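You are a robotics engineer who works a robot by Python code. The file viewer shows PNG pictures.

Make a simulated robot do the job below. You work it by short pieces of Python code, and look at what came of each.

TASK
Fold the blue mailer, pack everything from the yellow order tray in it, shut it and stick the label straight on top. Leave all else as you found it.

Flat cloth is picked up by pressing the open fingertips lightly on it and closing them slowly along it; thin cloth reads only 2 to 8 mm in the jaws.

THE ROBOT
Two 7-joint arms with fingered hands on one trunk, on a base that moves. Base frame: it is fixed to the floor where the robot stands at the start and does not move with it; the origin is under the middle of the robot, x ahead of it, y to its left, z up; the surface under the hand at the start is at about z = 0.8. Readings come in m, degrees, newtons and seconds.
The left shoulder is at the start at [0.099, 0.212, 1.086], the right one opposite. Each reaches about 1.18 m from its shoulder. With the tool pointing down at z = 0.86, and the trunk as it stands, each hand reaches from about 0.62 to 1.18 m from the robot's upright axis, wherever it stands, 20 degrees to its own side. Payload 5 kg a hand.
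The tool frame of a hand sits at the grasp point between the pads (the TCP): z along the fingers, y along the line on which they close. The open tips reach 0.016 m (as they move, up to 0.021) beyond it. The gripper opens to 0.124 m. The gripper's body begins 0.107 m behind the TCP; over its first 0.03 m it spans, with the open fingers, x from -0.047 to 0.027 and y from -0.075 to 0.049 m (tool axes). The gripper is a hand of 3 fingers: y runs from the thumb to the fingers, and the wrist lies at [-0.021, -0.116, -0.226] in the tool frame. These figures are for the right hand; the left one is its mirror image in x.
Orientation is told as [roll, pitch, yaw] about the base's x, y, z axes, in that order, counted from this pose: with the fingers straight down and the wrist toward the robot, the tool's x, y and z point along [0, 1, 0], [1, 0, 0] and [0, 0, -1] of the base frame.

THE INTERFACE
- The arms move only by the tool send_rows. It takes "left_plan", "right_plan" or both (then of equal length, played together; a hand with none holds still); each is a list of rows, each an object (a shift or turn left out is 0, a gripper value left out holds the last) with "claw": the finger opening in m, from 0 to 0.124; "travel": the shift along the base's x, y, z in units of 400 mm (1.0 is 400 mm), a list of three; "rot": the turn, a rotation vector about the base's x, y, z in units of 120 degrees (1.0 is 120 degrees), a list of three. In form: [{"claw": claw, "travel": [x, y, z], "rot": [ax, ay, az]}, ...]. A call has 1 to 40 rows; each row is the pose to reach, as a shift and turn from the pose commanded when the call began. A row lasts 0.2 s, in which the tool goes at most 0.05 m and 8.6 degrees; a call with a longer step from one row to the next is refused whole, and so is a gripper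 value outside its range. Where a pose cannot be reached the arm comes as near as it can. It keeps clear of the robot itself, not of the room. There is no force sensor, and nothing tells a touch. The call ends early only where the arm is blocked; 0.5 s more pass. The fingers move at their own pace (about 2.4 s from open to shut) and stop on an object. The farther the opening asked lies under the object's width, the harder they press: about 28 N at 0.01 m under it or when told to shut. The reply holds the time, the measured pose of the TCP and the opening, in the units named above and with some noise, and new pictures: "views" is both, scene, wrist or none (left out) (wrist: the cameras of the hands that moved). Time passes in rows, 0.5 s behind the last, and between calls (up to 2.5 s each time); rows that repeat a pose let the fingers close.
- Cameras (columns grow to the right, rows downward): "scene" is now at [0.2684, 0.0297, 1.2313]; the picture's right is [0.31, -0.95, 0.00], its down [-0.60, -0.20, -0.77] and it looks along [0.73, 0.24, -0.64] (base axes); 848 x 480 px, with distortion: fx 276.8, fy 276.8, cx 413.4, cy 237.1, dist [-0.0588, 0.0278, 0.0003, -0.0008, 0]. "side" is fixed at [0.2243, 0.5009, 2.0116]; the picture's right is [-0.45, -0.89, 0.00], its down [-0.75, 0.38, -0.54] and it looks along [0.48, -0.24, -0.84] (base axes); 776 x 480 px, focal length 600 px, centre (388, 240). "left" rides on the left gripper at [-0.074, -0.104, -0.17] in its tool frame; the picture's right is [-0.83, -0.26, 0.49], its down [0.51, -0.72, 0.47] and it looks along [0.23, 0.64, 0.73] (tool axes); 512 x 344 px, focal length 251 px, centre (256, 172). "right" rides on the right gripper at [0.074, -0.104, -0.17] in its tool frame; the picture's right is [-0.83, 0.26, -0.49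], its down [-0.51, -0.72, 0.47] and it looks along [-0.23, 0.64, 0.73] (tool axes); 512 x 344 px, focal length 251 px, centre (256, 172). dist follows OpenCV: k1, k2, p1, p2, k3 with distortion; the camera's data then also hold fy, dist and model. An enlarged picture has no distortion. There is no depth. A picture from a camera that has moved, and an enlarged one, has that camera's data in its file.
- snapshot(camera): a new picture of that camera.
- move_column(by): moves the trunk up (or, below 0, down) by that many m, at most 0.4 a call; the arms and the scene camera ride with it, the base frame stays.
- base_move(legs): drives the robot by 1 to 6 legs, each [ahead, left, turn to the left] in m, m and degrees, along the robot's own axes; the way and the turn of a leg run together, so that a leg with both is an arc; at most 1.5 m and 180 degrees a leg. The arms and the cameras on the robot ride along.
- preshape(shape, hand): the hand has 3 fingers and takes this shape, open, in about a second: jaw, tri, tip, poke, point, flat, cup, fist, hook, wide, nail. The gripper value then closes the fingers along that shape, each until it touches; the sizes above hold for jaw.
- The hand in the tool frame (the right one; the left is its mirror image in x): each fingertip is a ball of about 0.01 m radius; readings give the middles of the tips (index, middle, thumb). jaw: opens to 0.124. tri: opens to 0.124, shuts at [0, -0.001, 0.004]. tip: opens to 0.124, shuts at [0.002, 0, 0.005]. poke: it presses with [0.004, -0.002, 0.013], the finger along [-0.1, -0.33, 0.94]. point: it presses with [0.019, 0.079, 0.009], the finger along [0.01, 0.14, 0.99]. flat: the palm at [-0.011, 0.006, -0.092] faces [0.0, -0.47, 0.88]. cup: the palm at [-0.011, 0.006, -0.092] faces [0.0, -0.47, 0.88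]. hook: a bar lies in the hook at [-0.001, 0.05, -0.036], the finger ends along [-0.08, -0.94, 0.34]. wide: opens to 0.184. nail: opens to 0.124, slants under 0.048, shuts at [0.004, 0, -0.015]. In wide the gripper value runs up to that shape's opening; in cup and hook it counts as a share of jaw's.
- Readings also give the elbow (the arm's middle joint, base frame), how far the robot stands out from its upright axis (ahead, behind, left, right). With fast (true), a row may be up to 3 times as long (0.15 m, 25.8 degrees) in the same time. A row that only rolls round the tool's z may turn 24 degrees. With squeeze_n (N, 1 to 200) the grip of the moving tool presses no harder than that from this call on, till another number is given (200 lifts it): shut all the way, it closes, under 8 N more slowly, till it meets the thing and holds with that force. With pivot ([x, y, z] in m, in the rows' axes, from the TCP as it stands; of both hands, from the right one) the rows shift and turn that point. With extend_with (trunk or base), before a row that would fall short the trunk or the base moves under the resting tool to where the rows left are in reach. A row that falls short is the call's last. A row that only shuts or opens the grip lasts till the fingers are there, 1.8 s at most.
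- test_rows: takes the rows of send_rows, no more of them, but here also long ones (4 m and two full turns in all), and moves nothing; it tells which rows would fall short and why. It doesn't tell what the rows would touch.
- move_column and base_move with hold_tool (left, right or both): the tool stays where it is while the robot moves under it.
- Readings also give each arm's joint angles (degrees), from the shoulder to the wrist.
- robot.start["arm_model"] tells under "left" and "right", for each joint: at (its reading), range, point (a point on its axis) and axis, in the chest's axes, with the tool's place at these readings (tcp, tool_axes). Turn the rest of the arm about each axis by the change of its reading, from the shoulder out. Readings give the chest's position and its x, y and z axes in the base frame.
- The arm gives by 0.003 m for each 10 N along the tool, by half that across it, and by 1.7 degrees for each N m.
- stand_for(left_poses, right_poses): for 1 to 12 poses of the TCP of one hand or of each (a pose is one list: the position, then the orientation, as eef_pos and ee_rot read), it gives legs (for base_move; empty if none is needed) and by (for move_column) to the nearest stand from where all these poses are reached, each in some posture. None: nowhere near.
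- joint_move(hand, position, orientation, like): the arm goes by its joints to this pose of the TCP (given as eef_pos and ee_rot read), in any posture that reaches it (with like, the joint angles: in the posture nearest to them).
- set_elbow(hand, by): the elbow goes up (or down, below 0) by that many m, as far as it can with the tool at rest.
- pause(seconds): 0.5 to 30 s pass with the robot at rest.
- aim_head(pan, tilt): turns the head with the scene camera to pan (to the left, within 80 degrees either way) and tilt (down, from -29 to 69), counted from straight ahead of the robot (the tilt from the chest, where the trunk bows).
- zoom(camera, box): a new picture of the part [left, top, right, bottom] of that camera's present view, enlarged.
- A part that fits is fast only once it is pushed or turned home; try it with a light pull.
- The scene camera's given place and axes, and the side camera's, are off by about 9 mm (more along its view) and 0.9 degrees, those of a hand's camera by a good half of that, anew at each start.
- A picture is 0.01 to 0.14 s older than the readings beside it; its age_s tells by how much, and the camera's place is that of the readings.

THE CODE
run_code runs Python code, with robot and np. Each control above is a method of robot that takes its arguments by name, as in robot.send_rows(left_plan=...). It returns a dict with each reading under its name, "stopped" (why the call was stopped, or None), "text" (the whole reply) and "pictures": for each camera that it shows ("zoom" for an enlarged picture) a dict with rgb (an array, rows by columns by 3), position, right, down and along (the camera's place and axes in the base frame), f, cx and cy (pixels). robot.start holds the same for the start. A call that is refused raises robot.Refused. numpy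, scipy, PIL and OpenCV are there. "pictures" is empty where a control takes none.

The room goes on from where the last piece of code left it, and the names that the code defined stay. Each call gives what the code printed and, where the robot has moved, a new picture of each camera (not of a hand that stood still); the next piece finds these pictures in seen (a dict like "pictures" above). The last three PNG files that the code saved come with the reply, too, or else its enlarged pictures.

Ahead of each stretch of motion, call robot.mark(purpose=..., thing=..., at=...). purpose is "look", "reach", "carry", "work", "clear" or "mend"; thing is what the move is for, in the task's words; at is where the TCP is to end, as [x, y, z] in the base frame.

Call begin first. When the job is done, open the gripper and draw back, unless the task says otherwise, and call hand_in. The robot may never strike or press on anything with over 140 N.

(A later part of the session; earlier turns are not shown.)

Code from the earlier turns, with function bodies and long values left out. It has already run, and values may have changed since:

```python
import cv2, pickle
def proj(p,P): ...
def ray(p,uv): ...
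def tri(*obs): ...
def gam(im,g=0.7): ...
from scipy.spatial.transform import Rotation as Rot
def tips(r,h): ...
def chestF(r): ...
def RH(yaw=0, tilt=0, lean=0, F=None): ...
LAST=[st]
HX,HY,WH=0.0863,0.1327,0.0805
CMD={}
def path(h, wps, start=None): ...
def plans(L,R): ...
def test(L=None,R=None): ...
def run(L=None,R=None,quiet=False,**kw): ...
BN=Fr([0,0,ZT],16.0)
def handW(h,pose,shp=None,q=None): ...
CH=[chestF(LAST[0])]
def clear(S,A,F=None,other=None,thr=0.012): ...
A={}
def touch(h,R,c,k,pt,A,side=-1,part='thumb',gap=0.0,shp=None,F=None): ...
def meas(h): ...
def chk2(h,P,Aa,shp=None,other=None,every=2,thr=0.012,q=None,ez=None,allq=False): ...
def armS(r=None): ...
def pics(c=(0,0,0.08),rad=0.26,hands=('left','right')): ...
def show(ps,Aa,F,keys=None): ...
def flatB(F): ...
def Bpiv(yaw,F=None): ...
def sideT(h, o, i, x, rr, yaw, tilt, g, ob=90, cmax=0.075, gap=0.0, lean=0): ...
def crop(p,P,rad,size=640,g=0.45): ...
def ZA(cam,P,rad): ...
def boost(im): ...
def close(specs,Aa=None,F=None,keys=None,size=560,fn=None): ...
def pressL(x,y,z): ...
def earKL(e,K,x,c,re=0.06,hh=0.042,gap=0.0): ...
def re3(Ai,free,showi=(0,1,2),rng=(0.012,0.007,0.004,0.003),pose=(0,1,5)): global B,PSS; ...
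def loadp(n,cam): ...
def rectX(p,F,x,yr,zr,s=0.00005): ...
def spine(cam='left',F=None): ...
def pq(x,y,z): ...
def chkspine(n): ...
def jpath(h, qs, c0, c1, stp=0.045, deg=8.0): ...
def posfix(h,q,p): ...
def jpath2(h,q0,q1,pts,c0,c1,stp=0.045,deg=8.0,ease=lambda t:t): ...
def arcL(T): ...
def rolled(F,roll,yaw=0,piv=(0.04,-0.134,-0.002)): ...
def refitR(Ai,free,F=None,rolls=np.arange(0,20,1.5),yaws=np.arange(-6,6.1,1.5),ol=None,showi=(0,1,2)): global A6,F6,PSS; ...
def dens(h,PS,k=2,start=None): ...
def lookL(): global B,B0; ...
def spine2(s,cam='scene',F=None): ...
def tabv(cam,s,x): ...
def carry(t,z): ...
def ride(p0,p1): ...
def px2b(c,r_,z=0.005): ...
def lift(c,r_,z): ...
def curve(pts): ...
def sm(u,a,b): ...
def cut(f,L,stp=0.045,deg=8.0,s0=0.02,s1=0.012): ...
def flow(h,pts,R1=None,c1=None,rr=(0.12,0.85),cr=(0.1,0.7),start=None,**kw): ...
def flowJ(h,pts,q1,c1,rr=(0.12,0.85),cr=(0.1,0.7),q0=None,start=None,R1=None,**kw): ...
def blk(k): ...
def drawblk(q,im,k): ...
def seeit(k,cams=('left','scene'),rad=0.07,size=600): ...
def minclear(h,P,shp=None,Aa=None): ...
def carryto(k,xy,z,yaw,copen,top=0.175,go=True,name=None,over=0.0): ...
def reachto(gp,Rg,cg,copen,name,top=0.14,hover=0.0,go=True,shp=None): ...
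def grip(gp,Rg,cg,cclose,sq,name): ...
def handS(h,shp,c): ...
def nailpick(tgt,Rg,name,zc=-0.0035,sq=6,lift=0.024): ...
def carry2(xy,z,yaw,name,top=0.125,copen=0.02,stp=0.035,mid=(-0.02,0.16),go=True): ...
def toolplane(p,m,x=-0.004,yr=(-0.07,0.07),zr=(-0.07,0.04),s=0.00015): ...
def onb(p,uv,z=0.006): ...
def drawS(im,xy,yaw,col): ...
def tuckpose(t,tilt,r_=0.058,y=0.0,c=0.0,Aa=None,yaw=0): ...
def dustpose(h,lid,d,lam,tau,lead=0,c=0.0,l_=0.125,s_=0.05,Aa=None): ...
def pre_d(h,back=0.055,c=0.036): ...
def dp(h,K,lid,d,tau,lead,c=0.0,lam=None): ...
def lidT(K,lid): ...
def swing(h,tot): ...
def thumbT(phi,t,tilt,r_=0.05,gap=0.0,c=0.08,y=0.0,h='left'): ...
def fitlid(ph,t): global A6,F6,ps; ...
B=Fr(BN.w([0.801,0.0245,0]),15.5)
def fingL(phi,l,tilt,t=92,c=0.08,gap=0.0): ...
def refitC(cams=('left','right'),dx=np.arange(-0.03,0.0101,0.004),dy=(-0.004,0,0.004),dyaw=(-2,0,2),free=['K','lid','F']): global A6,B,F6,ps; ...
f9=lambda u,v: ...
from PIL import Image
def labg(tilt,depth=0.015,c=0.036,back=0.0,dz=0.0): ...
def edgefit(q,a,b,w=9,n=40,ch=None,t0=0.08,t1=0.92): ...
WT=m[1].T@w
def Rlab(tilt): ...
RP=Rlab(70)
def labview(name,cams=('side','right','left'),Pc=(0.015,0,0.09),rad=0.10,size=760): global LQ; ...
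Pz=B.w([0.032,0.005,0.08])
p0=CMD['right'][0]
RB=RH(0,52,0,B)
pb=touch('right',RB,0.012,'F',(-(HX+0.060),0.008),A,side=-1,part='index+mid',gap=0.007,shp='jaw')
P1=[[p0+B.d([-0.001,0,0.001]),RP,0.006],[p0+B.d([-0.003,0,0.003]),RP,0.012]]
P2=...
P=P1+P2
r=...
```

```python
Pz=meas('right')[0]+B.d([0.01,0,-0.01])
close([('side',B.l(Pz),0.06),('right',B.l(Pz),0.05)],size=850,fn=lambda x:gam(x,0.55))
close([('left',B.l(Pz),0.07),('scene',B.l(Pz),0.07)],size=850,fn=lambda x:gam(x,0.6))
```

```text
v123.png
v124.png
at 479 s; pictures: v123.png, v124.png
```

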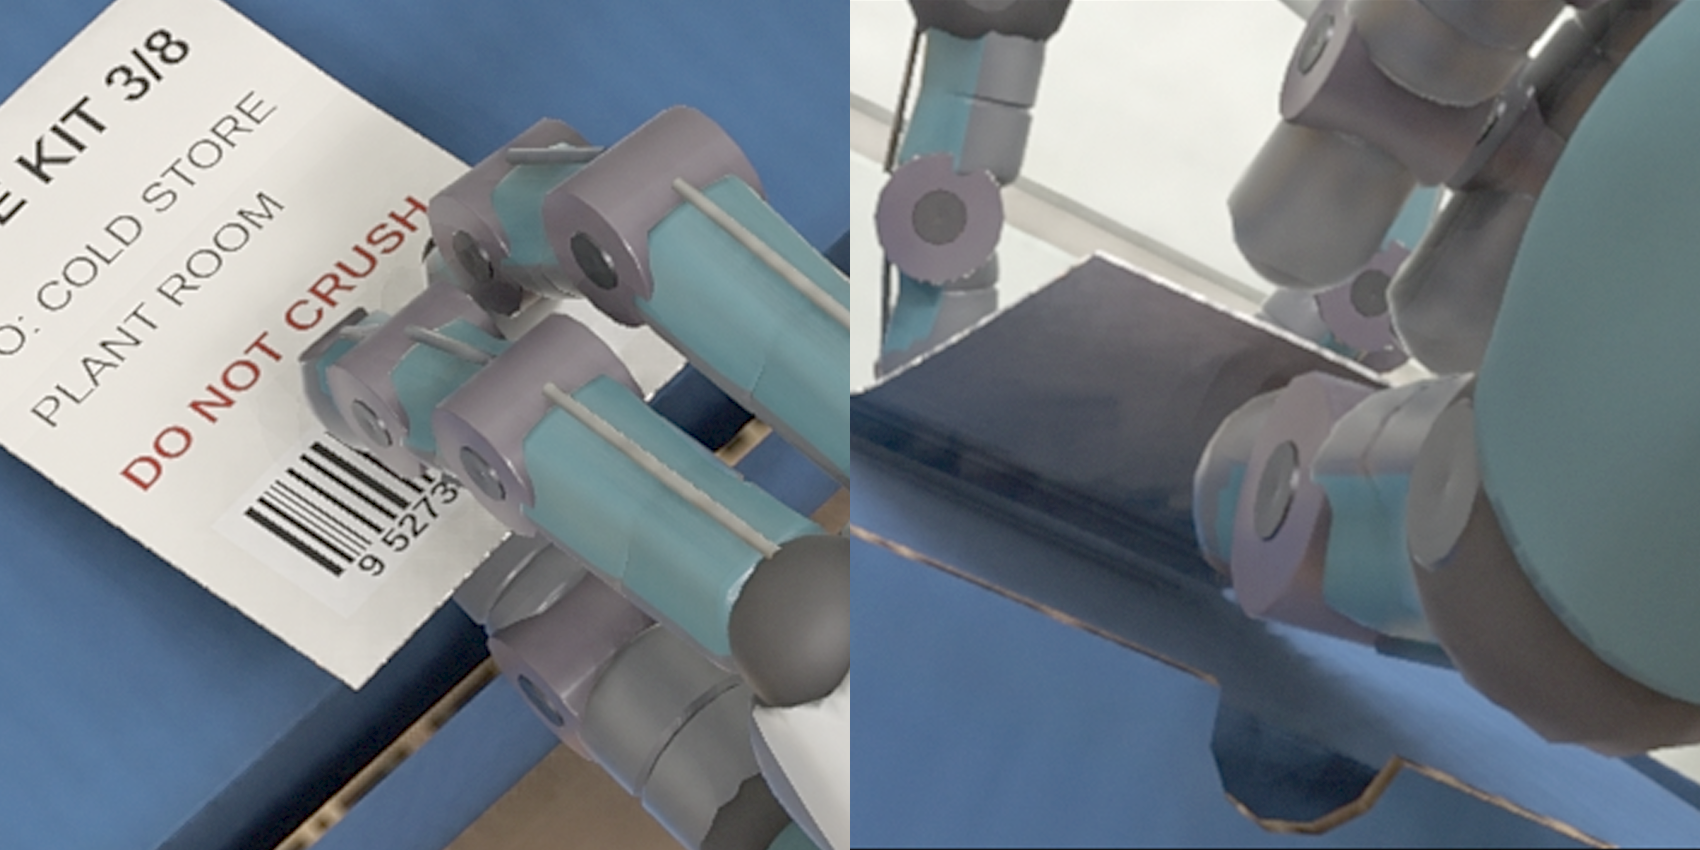

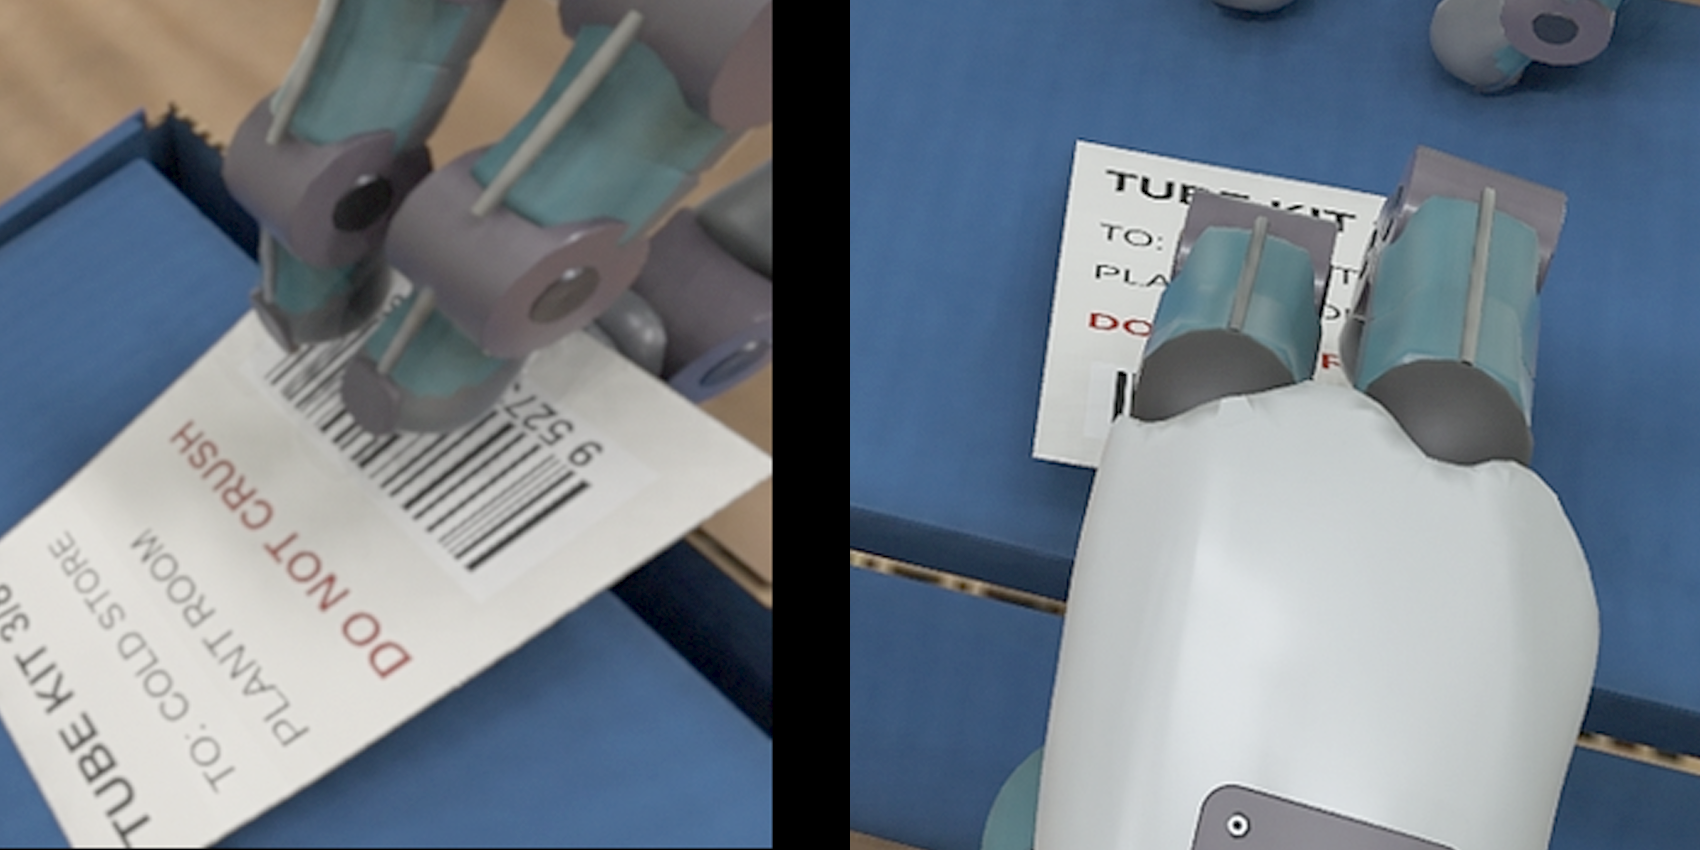

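```python
B0=B;print(BN.l(B.o),B.yaw)
refitC(('left','right'),dx=np.arange(-0.036,-0.009,0.003),dy=(-0.004,0,0.004),dyaw=(-2,0,2))
print(BN.l(B.o),B.yaw,np.round(B0.l(B.o)*1000,1))
Pc=B.w([-0.03,0,0.09])
LQ={c:crop(ZA(c,Pc,0.085),Pc,0.085,800) for c in ('scene','side','right','left')}
ims=[gam(LQ[c]['rgb'],0.6) for c in LQ]
Image.fromarray(np.vstack([np.hstack(ims[:2]),np.hstack(ims[2:])])).save('lab8.png')
```

```text
[0.779  0.0258 0.    ] 17.039111850286524
(np.float64(786.680039743875), np.float64(-0.023999999999999987), 0, 0)
n [537, 370, 171, 279] bench [0.7568 0.0257 0.    ] yaw 16.9 pitch 0.0 roll 0.0 K=86.0(0.4) lid=95.1(0.5) F=87.0(0.3)
v125.png
phi -1.1464785701156757
[0.7568 0.0257 0.    ] 16.93882708467351 [-22.2   0.3   0. ]
at 479 s; pictures: lab8.png
```

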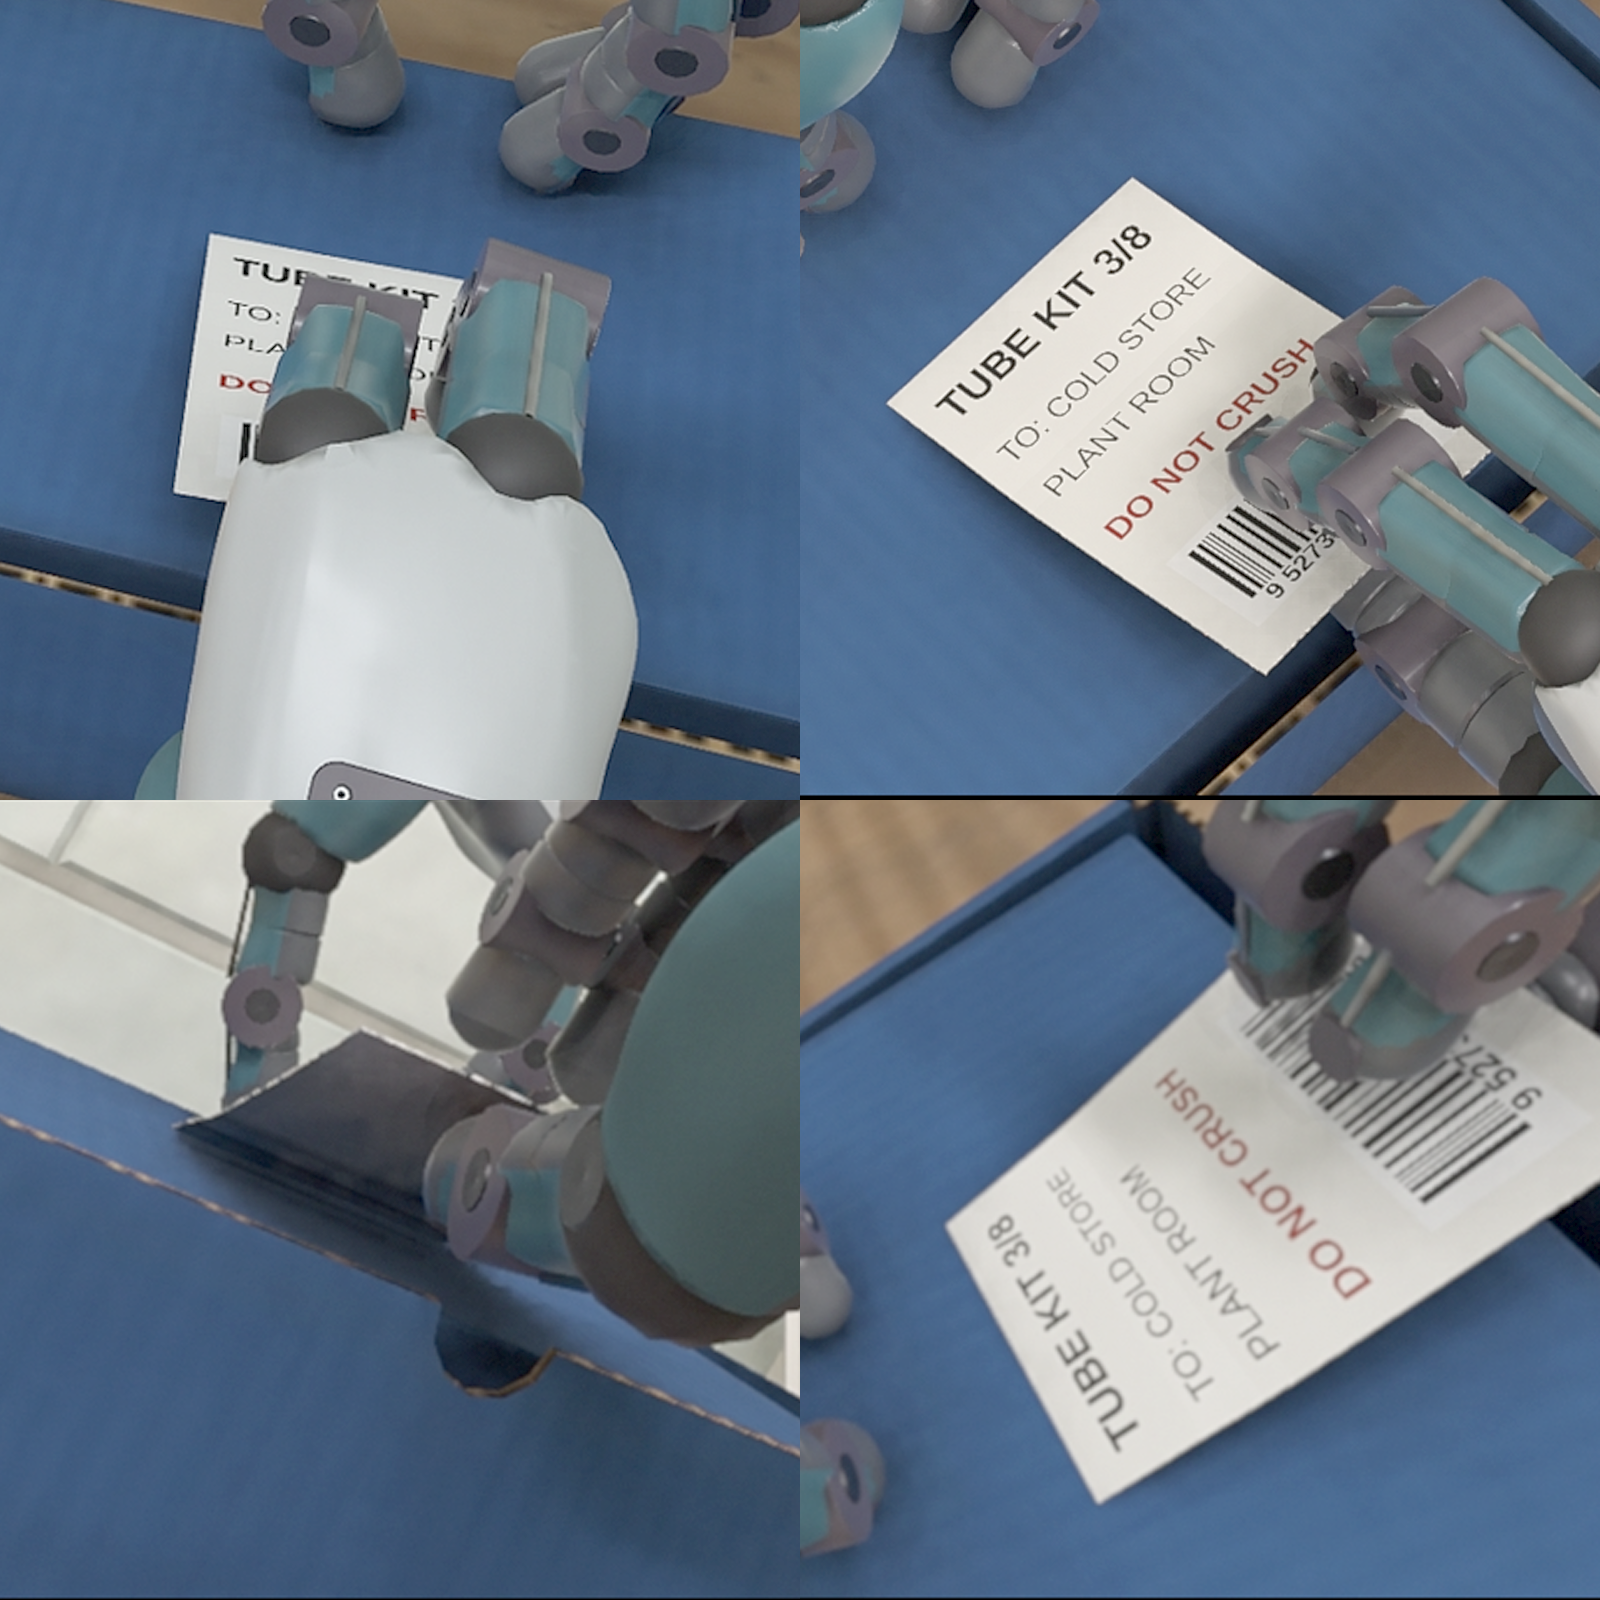

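```python
sc,sd,rt,lf=[LQ[c] for c in ('scene','side','right','left')]
m=meas('right');LC={}
for n,obs in (('NL',[(sc,(173,494)),(sd,(465,675)),(rt,(359,231))]),('FL',[(sc,(210,234)),(sd,(87,404)),(lf,(298,704))]),('FR',[(sd,(332,178)),(lf,(146,425))])):
    X,e=tri(*obs);LC[n]=X;print(n,np.round(B.l(X)*1000,1),'tool',np.round((X-m[0])@m[1]*1000,1),np.round(np.array(e)*1000,1))
w=B.l(LC['FL'])-B.l(LC['FR']);print('width',np.linalg.norm(w),'yaw',-np.degrees(np.arctan2(w[0],w[1])),'roll',np.degrees(np.arcsin(w[2]/np.linalg.norm(w))))
print(np.round(np.array(LAST[0]['right_fingertips'])*1000,1), np.round(B.l(tips(LAST[0],'right'))*1000,1), np.round(B.l(tips(LAST[0],'left'))*1000,1))
# card insets
for nm,P_,rad in (('c8',BN.w([1.03,-0.62,0.13]),0.12),):
    q=ZA('scene',P_,rad);Image.fromarray(q['rgb']).save('card8.png')
```

```text
NL [-91.6  40.9 113.7] tool [ 35.8 -11.7 -11.5] [0.8 1.1 1.5]
FL [19.  45.2 79.4] tool [ 41.1   4.7 103.1] [1.1 0.7 1.8]
FR [ 20.8 -28.5  86.5] tool [-32.1  16.1 101.6] [1.4 1.4]
width 0.07404321781811311 yaw 1.405768889755968 roll -5.520568937012581
[[  8.1  15.1   5.1]
 [-15.8  16.5   4.8]
 [  1.7 -18.1   4.2]] [[-65.8  11.7 129.2]
 [-66.  -12.3 129.4]
 [-81.    7.2  99.4]] [[ 56.4 -23.3  92.5]
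 [ 80.5 -24.9  92.2]
 [ 64.4  20.5  93. ]]
at 479 s; pictures: card8.png
```

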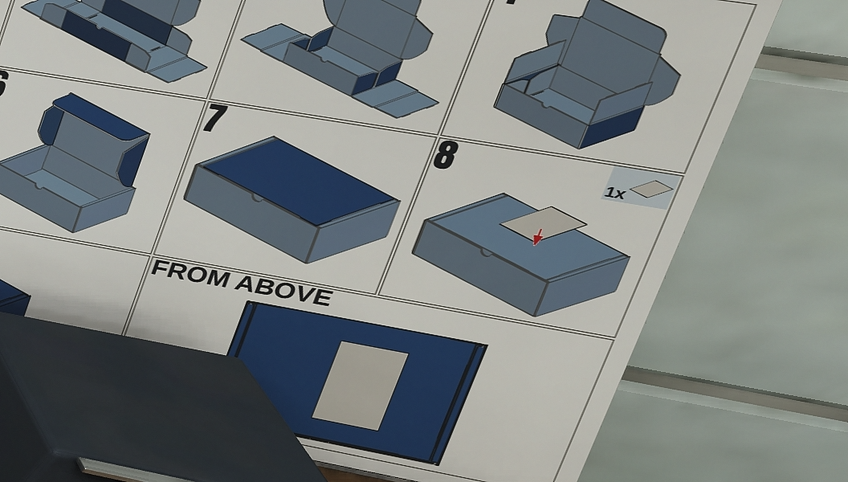

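```python
Ns=[]
for nm,q,a,b,t0,t1 in (('side far',sd,(87,404),(332,178),0.08,0.92),('left far',lf,(298,704),(146,425),0.08,0.92),('scene far',sc,(210,234),(470,279),0.08,0.9),('right near',rt,(359,231),(540,312),0.08,0.6),('side near',sd,(465,675),(690,455),0.05,0.35)):
    a,b,s=edgefit(q,a,b,t0=t0,t1=t1,w=7);n=np.cross(ray(q,a)[1],ray(q,b)[1]);n/=np.linalg.norm(n);Ns.append(n);print(nm,np.round(a,1),np.round(b,1),round(s,2),np.round(n@B.R,3))
Ns=np.array(Ns)
for sel in ([0,1,2],[0,1,2,3],[0,1,2,3,4]):
    w=np.linalg.svd(Ns[sel])[2][-1];w*=np.sign(w@B.R[:,1]);wb=w@B.R
    print(sel,'yaw',-np.degrees(np.arctan2(wb[0],wb[1])),'roll',np.degrees(np.arcsin(wb[2])),'res',np.round(np.degrees(Ns@w),1),'tool',m[1].T@w)
print(WT,(m[1]@WT)@B.R, m[1][:,2]@B.R)
```

```text
side far [ 86.3 403.3] [331.5 177.4] 0.16 [-0.943 -0.044 -0.331]
left far [297.9 704.1] [145.2 425.4] 0.13 [-0.989 -0.047 -0.138]
scene far [210. 234.] [469.6 281.4] 0.19 [-0.688 -0.037 -0.725]
right near [359.6 229.6] [541.2 309.2] 0.25 [ 0.055 -0.038 -0.998]
side near [465.4 675.4] [685.1 450. ] 0.27 [-0.967 -0.066 -0.247]
[0, 1, 2] yaw 2.624022583259745 roll -0.40438822849451045 res [ 0.1 -0.1 -0.  -1.9 -1.2] tool [ 0.9958 -0.0829 -0.0383]
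[0, 1, 2, 3] yaw 2.020912483974408 roll -1.8727565649582167 res [ 0.  -0.5  0.6 -0.4 -1.4] tool [ 0.9947 -0.1014 -0.0177]
[0, 1, 2, 3, 4] yaw 2.460385696980048 roll -1.7817782281995747 res [ 0.4 -0.   0.9 -0.5 -1. ] tool [ 0.9943 -0.1033 -0.0253]
[ 0.9964 -0.0846 -0.0088] [-0.0199  0.9996 -0.0212] [ 0.9025 -0.     -0.4306]
at 479 s; pictures: none, as the robot has not moved
```

```python
CH[0]=chestF(LAST[0]);WT=np.array([0.995,-0.095,-0.028]);WT/=np.linalg.norm(WT)
RP=Rlab(70);RLP=Rot.from_rotvec(B.R[:,1]*np.radians(-1.2)).as_matrix()@RH(-90,0,0,B)
print(np.round(B.l(CMD['right'][0])*1000),np.round(B.l(CMD['left'][0])*1000))
p1=B.w([-0.015,-0.003,0.163])
PRl=flow('right',[B.w([-0.068,0.001,0.15]),B.w([-0.05,-0.002,0.172]),p1],RP,0.012,rr=(0,0.8),stp=0.02)
PLl=flow('left',[B.w([0.066,0.0,0.13]),B.w([0.062,0.0,0.152])],RLP,0.026,rr=(0,0.8),stp=0.02)
PLl=PLl+[PLl[-1]]*max(0,len(PRl)-len(PLl))
PP,n=plans(PLl,PRl)
for i in range(n):
    o=handW('right',PP['right'][i]);print(i,np.round(B.l(PP['right'][i][0])*1000),clear(handW('left',PP['left'][i]),A,other=o,thr=0.01),'|',clear(o,A,thr=0.012))
robot.mark(purpose='mend',thing='label',at=p1.tolist())
r=run(PLl,PRl)
labview('lab9.png',cams=('side','right','left'),Pc=(0.03,0,0.11))
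m=meas('right');print(np.round(np.array(r['right_fingertips'])*1000,1))
```

```text
[-75.   2. 118.] [64. -0. 93.]
0 [-70.   1. 137.]  | 
1 [-63.   0. 154.]  | 
2 [-49.  -2. 166.]  | 
3 [-30.  -2. 166.]  | 
4 [-15.  -3. 163.]  | 
t 480.8
  left box [ 63.6  -1.7 150.9] err [ 1.6 -1.7 -1.1] 0.3deg w 0.027 q [106.  30. -82.  77. 107. -63. -49.] el [0.36 0.56 1.18]
     tips [[55.2, -24.5, 145.2], [78.6, -24.4, 146.2], [63.3, 22.0, 146.3]] tool [[-8.6, 22.8, 5.5], [14.8, 22.8, 5.0], [-0.3, -23.7, 4.6]]
  right box [-17.    0.2 161.3] err [-2.   3.2 -1.7] 0.2deg w 0.0129 q [ 35.  12. -38. 114. -75. -45.  78.] el [ 0.25 -0.21  0.79]
     tips [[-6.6, 6.7, 174.3], [-7.8, -17.2, 173.9], [-19.1, 1.8, 143.1]] tool [[8.1, 15.1, 5.1], [-15.8, 16.5, 4.8], [0.1, -17.9, 4.2]]
[[  8.1  15.1   5.1]
 [-15.8  16.5   4.8]
 [  0.1 -17.9   4.2]]
at 481 s; pictures: scene, right, left, side
```

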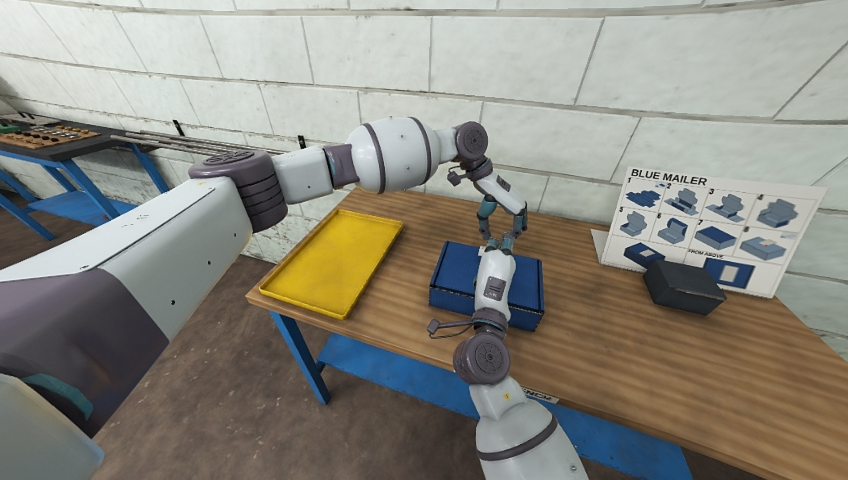

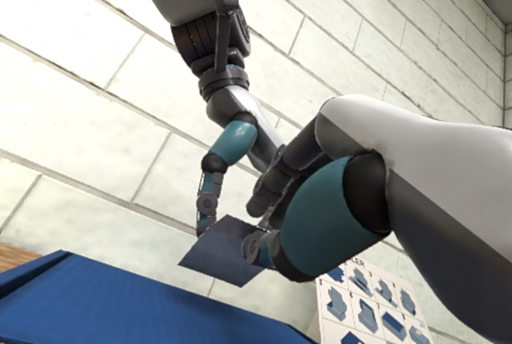

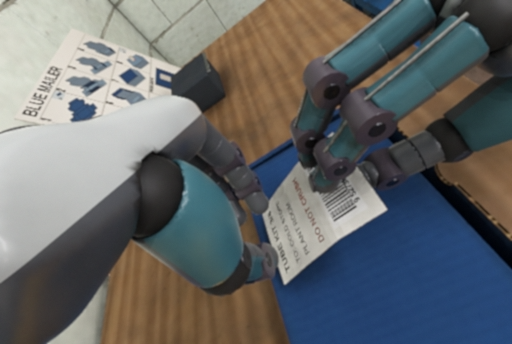

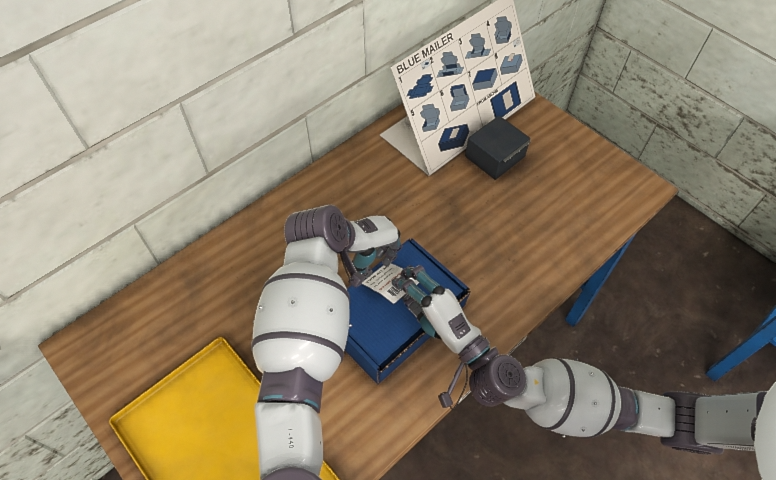

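View /workdir/runs/start0/lab9.png

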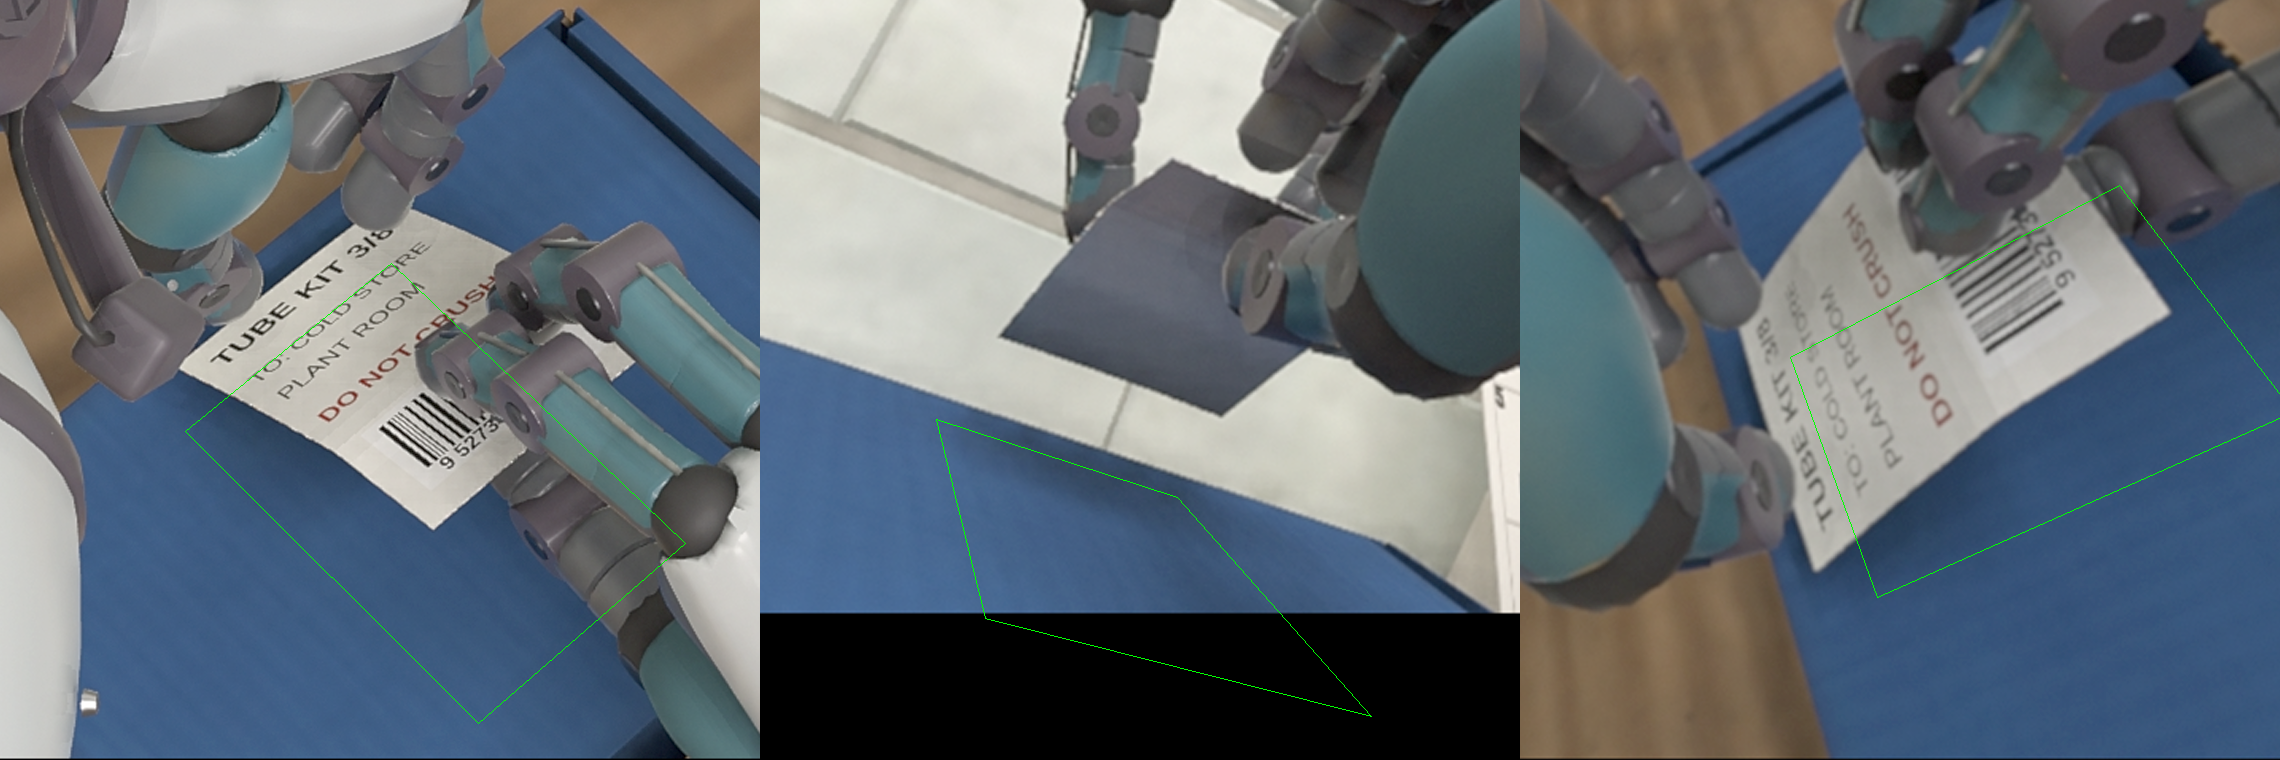

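```python
sd,rt,lf=[LQ[c] for c in ('side','right','left')]
LC={}
for n,obs in (('NL',[(sd,(434,529)),(rt,(411,159)),(lf,(650,314))]),('FL',[(sd,(180,367)),(rt,(239,336)),(lf,(294,572))]),('KL',[(sd,(330,455)),(lf,(482,418))])):
    X,e=tri(*obs);LC[n]=X;print(n,np.round(B.l(X)*1000,1),'tool',np.round((X-m[0])@m[1]*1000,1),np.round(np.array(e)*1000,1))
    if len(obs)>2: X,e=tri(*obs[:2]);print('   no left',np.round(B.l(X)*1000,1),np.round(np.array(e)*1000,1))
Ns=[]
for nm,q,a,b,t0,t1 in (('side far',sd,(180,367),(404,196),0.42,0.72),('right far',rt,(239,336),(461,416),0.08,0.92),('right near',rt,(411,159),(560,221),0.05,0.7),('left near',lf,(650,314),(545,165),0.05,0.5)):
    a,b,s=edgefit(q,a,b,t0=t0,t1=t1,w=7);n=np.cross(ray(q,a)[1],ray(q,b)[1]);n/=np.linalg.norm(n);Ns.append(n);print(nm,np.round(a,1),np.round(b,1),round(s,2),np.round(n@B.R,3))
Ns=np.array(Ns)
for sel in ([0,1],[0,1,2],[0,1,2,3]):
    w=np.linalg.svd(Ns[sel])[2][-1];w*=np.sign(w@B.R[:,1]);wb=w@B.R
    print(sel,'yaw',-np.degrees(np.arctan2(wb[0],wb[1])),'roll',np.degrees(np.arcsin(wb[2])),'res',np.round(np.degrees(Ns@w),1),'tool',m[1].T@w)
d=B.l(LC['FL'])-B.l(LC['NL']);print(d,np.degrees(np.arctan2(d[1],d[0])))
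for c in (0.012,0.03,0.05,0.07): print(c,handS('right','jaw',c)['thumb'][0])
```

```text
NL [-28.7  34.4 156.9] tool [ 33.1 -11.2 -10.5] [1.8 1.2 0.9]
   no left [-27.8  34.4 156.6] [1.4 1.4]
FL [ 71.5  32.3 104.2] tool [ 32.8 -26.5 101.8] [1.5 1.7 0.4]
   no left [ 71.1  32.3 104.3] [1.6 1.6]
KL [  6.   38.5 155. ] tool [39.  -1.7 22.7] [1.5 1.5]
side far [176.5 362.4] [399.7 190.4] 0.06 [-0.918  0.023 -0.396]
right far [239.  336.1] [461.2 415.5] 0.41 [-0.091 -0.005 -0.996]
right near [411.2 158.5] [559.8 221.5] 0.46 [ 0.142 -0.029 -0.989]
left near [651.8 312.7] [545.2 164.9] 0.23 [-0.994  0.004  0.106]
[0, 1] yaw -1.630642499438953 roll -0.4259968685363365 res [ 0.   0.  -1.  -1.4] tool [ 0.996  -0.0894  0.0012]
[0, 1, 2] yaw -1.9905747378013983 roll -0.9586655159521993 res [-0.1  0.5 -0.5 -1.8] tool [ 0.9953 -0.0959  0.0103]
[0, 1, 2, 3] yaw -0.9877275444059207 roll -0.7702898074577572 res [ 0.7  0.4 -0.8 -0.8] tool [ 0.9951 -0.0988 -0.0073]
[ 0.1003 -0.0021 -0.0527] -1.1835094550888408
0.012 [ 0.    -0.016  0.004  0.01 ]
0.03 [ 0.    -0.025  0.004  0.01 ]
0.05 [ 0.    -0.035  0.004  0.01 ]
0.07 [ 0.    -0.045  0.004  0.01 ]
at 481 s; pictures: none, as the robot has not moved
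```

```python
CH[0]=chestF(LAST[0]);WT=np.array([0.9957,-0.092,-0.004]);WT/=np.linalg.norm(WT)
HT=np.array([-0.0045,-0.0042,0.025])   # first bend of the label, middle of its width, tool frame
off=np.array([-1.5,2.4,-0.8])*1e-3
print('hinge now',np.round(B.l(m[0]+m[1]@HT)*1000,1))
def lay(el,rad,tilt,ex=0.064,ez=0.080,c=0.012):
    R=Rlab(tilt);H=B.w(np.array([ex-rad*np.cos(np.radians(el)),0.0,ez+rad*np.sin(np.radians(el))])-off);return [H-R@HT,R,c]
k0=lay(36,0.076,70,ez=0.088)
keys=[k0,lay(36,0.076,70,ez=0.081),lay(29,0.076,66),lay(22,0.0757,62),lay(16,0.0752,58),lay(10.2,0.0746,55)]
PRl=path('right',[(k[0],k[1],k[2],0.011) for k in keys])
for k in keys: print(np.round(B.l(k[0])*1000,1),'thumb',np.round(B.l(k[0]+k[1]@np.array([0,-0.018,0.004]))*1000,1))
PLl=[CMD['left']]*3+path('left',[(B.w([0.044,0.001,0.112]),RLP,0.026,0.008)])
PP,n=plans(PLl,PRl);print(len(PLl),len(PRl))
for i in range(n):
    o=handW('right',PP['right'][i]);print(i,clear(handW('left',PP['left'][i]),A,other=o,thr=0.01),'|',clear(o,A,thr=0.012))
test(PLl,PRl)
```

```text
hinge now [  4.8  -4.6 148.5]
[-17.9   1.8 146.3] thumb [-20.3   3.4 128.1]
[-17.9   1.8 139.3] thumb [-20.3   3.4 121.1]
[-21.9   1.8 132. ] thumb [-25.6   3.4 114. ]
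[-24.6   1.8 124.9] thumb [-29.5   3.4 107.2]
[-25.5   1.8 118.7] thumb [-31.6   3.4 101.3]
[-25.7   1.8 112.1] thumb [-32.7   3.4  95.1]
9 7
0  | 
1  | 
2  | 
3  | 
4  | 
5  | 
6  | 
7  | thumb-lid:11
8 index~mid:27 index2~mid:28 | thumb-lid:6
9 every row is in reach
left fingertips at the last pose, as now bent (base frame): [[0.762, 0.222, 0.908], [0.785, 0.229, 0.908], [0.757, 0.27, 0.909]]
right fingertips at the last pose, as now bent (base frame): [[0.704, 0.239, 0.924], [0.71, 0.216, 0.923], [0.686, 0.227, 0.897]]
at 481 s; pictures: scene, side
```

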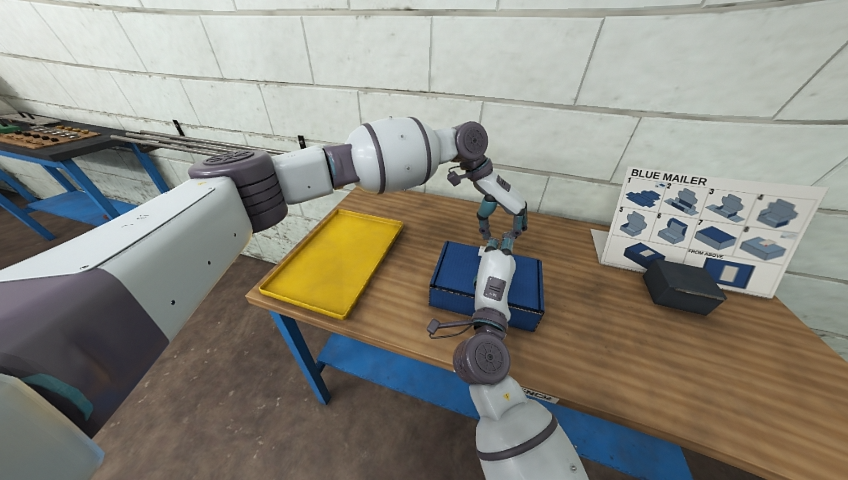

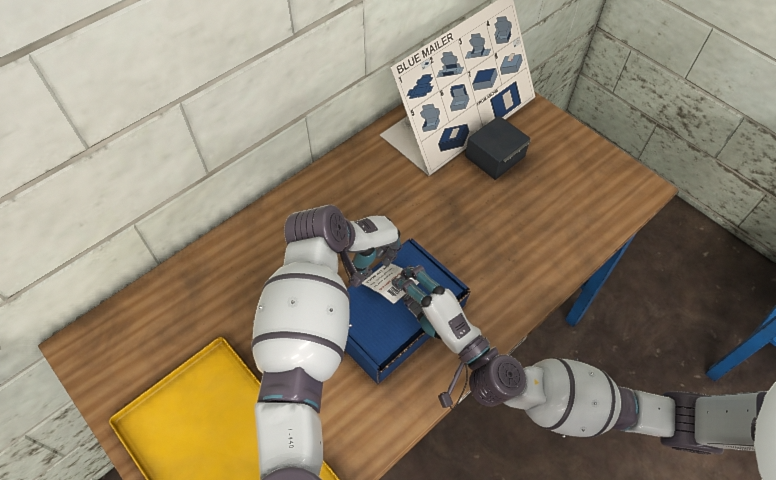

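```python
keys=[lay(34,0.0785,70,ez=0.089),lay(34,0.0785,70,ez=0.081),lay(28,0.0785,66),lay(21.5,0.0782,62),lay(15.5,0.0777,58),lay(9.8,0.077,55)]
PRl=path('right',[(k[0],k[1],k[2],0.011) for k in keys])
robot.mark(purpose='mend',thing='label',at=PRl[-1][0].tolist())
r=run(PLl,PRl)
TG=np.array([[0.064,0.038,0.0805],[0.064,-0.038,0.0805],[-0.050,-0.038,0.078],[-0.050,0.038,0.078]])
def labview(name,cams=('side','right','left'),Pc=(0.015,0,0.09),rad=0.10,size=760,ov=True):
    global LQ
    Pc=B.w(Pc);LQ={c:crop(ZA(c,Pc,rad),Pc,rad,size) for c in cams};ims=[]
    for c,q in LQ.items():
        im=gam(q['rgb'],0.7).copy()
        if ov: cv2.polylines(im,[np.round(proj(q,B.w(TG))).astype(np.int32)],True,(0,255,0),1)
        ims.append(im)
    Image.fromarray(np.hstack(ims)).save(name)
labview('lab10.png')
```

```text
t 483.2
  left box [ 44.8  -0.2 110.6] err [ 0.8 -1.2 -1.4] 0.3deg w 0.027 q [104.  31. -84.  80. 105. -60. -49.] el [0.35 0.57 1.16]
     tips [[36.4, -23.0, 104.9], [59.8, -22.9, 105.9], [44.5, 23.5, 106.0]] tool [[-8.6, 22.8, 5.5], [14.8, 22.8, 5.0], [-0.3, -23.7, 4.6]]
  right box [-29.6   3.1 111.8] err [-1.4  1.4 -0.2] 0.3deg w 0.0127 q [ 34.  11. -38. 117. -54. -51.  62.] el [ 0.24 -0.21  0.78]
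     tips [[-16.3, 9.8, 121.7], [-17.1, -14.1, 121.3], [-36.4, 4.9, 94.8]] tool [[8.1, 15.1, 5.1], [-15.8, 16.5, 4.8], [0.1, -17.9, 4.2]]
at 483 s; pictures: scene, right, left, side
```

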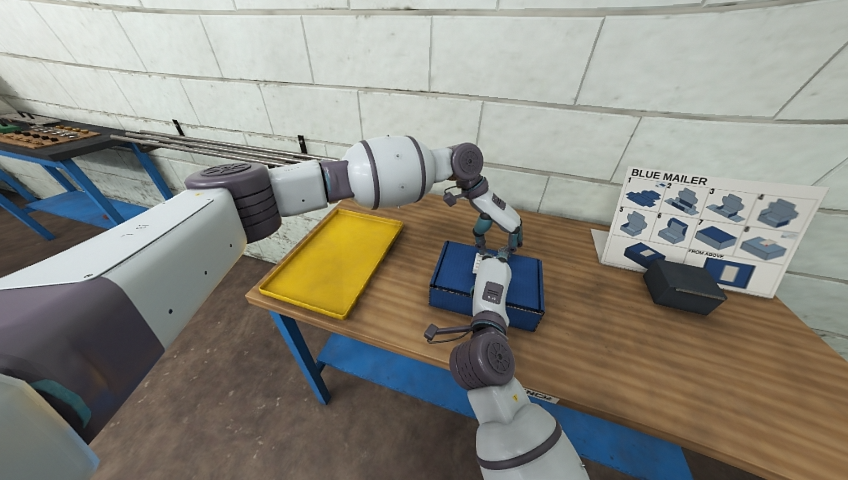

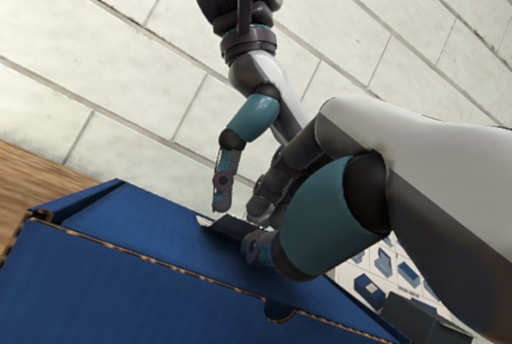

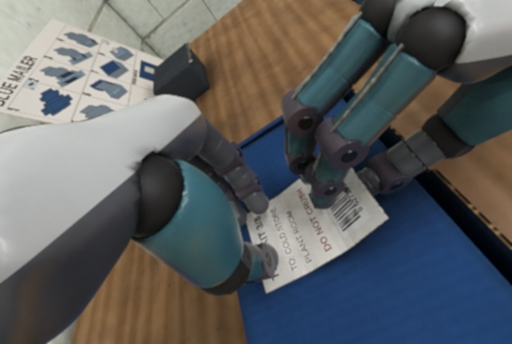

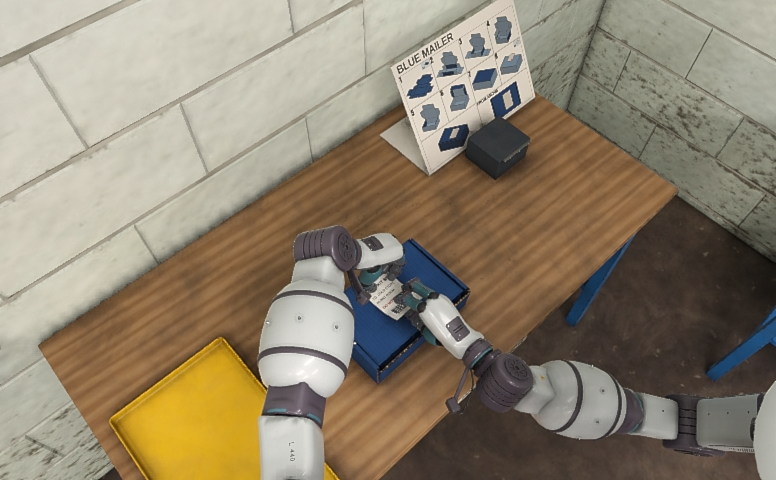

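View /workdir/runs/start0/lab10.png

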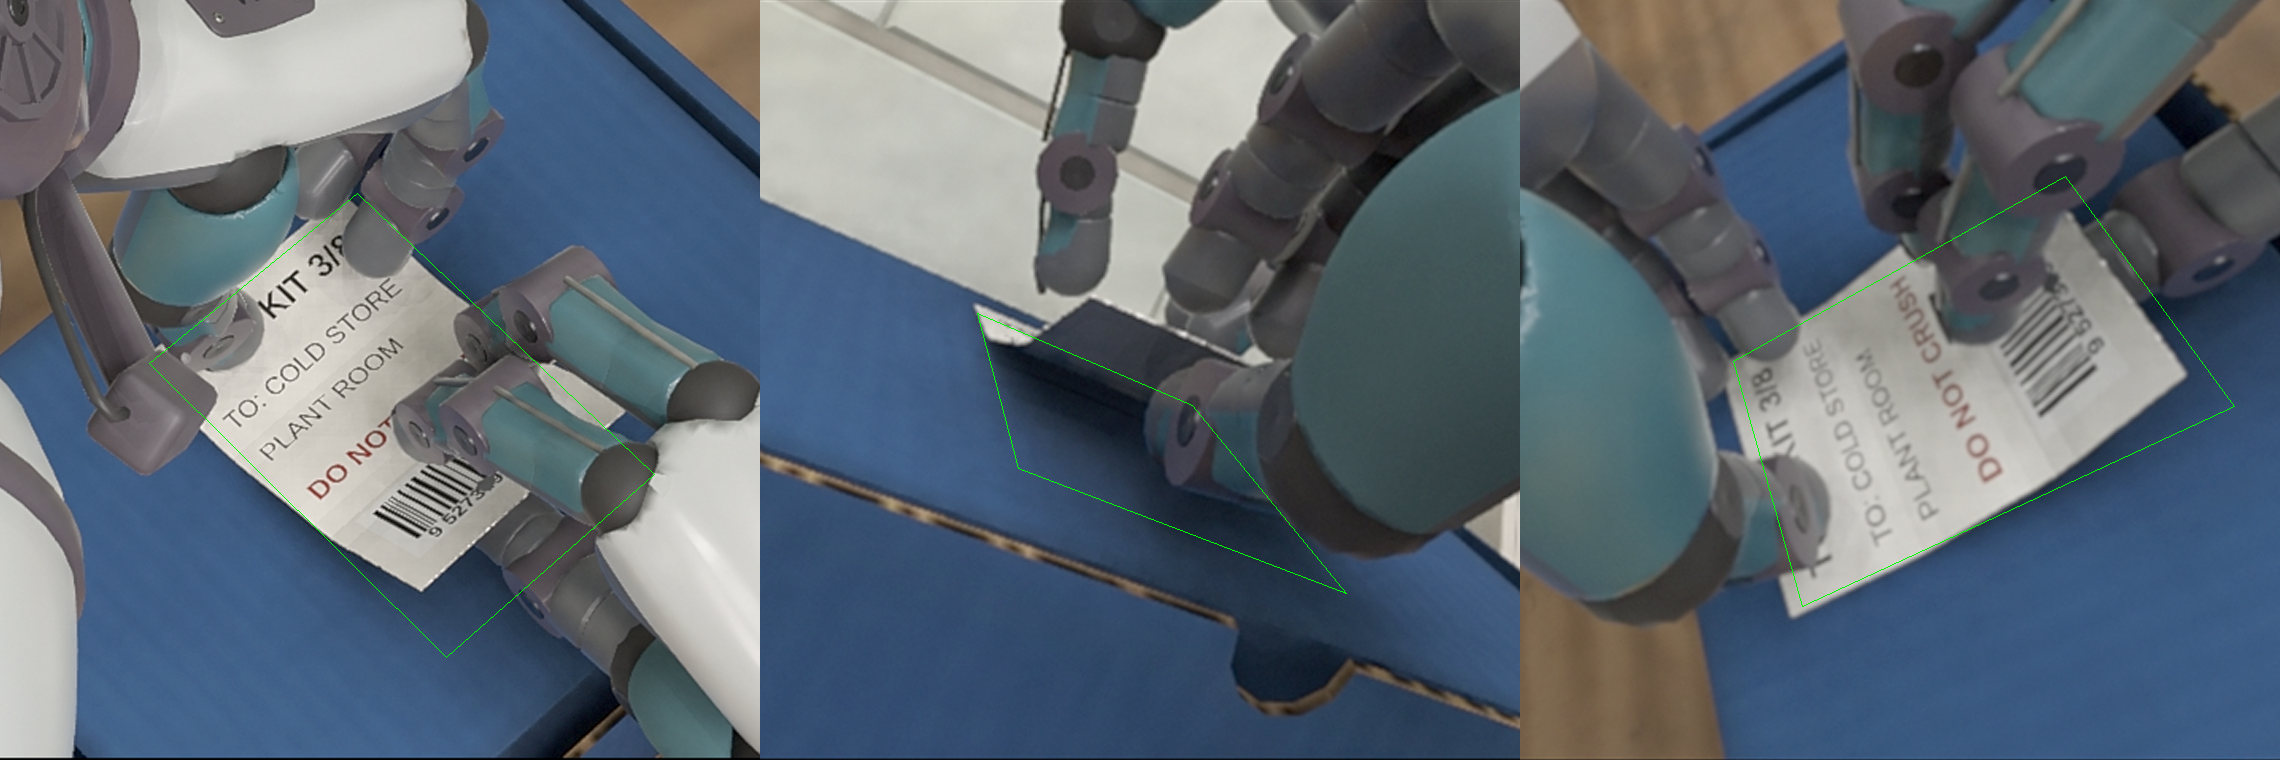

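```python
pl=B.w([0.045,0.002,0.0910])
PLl=path('left',[(B.w([0.045,0.002,0.100]),RLP,0.026,0.007),(pl,RLP,0.026,0.003)])
robot.mark(purpose='work',thing='label',at=pl.tolist())
r=run(PLl,None)
R=CMD['right'][1];p=CMD['right'][0]+R@np.array([0,0.014,0])
P=path('right',[(p,R,0.04,0.004)]);print(len(P),clear(handW('right',P[-1]),A,other=handW('left',CMD['left'])))
labview('lab11a.png',rad=0.075,Pc=(0.0,0,0.09),ov=False);LQa=LQ
robot.mark(purpose='clear',thing='label',at=p.tolist())
r=run(None,P)
labview('lab11b.png',rad=0.075,Pc=(0.0,0,0.09),ov=False)
Image.fromarray(np.vstack([np.array(Image.open('lab11a.png')),np.array(Image.open('lab11b.png'))])).save('lab11.png')
```

```text
t 484.7
  left box [47.3  0.8 96.8] err [ 2.3 -1.2  5.8] 0.3deg w 0.0278 q [102.  31. -83.  79. 105. -60. -49.] el [0.35 0.56 1.15]
     tips [[39.6, -21.6, 91.4], [62.3, -22.0, 92.1], [47.8, 24.1, 94.0]] tool [[-7.9, 22.3, 5.2], [14.8, 22.8, 5.0], [0.6, -23.3, 2.9]]
  right box [-30.3   3.  112.2] err [-2.1  1.2  0.2] 0.3deg w 0.0131 q [ 34.  11. -38. 117. -54. -51.  62.] el [ 0.24 -0.21  0.78]
     tips [[-17.0, 9.6, 122.1], [-17.8, -14.3, 121.7], [-37.2, 4.7, 95.2]] tool [[8.1, 15.1, 5.1], [-15.8, 16.5, 4.8], [0.1, -17.9, 4.2]]
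4 thumb-lid:6 mid~index2:18 index~thumb2:22 index2~thumb2:28 mid2~index2:29
t 486.0
  left box [47.2  0.7 97.1] err [ 2.2 -1.3  6.1] 0.3deg w 0.0264 q [102.  31. -83.  79. 105. -60. -50.] el [0.35 0.56 1.15]
     tips [[39.5, -21.6, 91.7], [62.2, -22.0, 92.5], [47.7, 24.5, 93.3]] tool [[-7.9, 22.3, 5.2], [14.8, 22.8, 5.0], [0.6, -23.8, 3.8]]
  right box [-21.4   2.8 122.1] err [-1.2  2.3 -1.3] 0.3deg w 0.0433 q [ 36.  11. -38. 117. -52. -52.  60.] el [ 0.25 -0.21  0.79]
     tips [[-0.7, 8.8, 143.0], [-1.1, -15.6, 142.6], [-40.8, 5.5, 91.8]] tool [[8.7, 28.3, 4.8], [-15.7, 30.0, 4.8], [-0.5, -36.0, 1.7]]
at 486 s; pictures: scene, right, left, side
```

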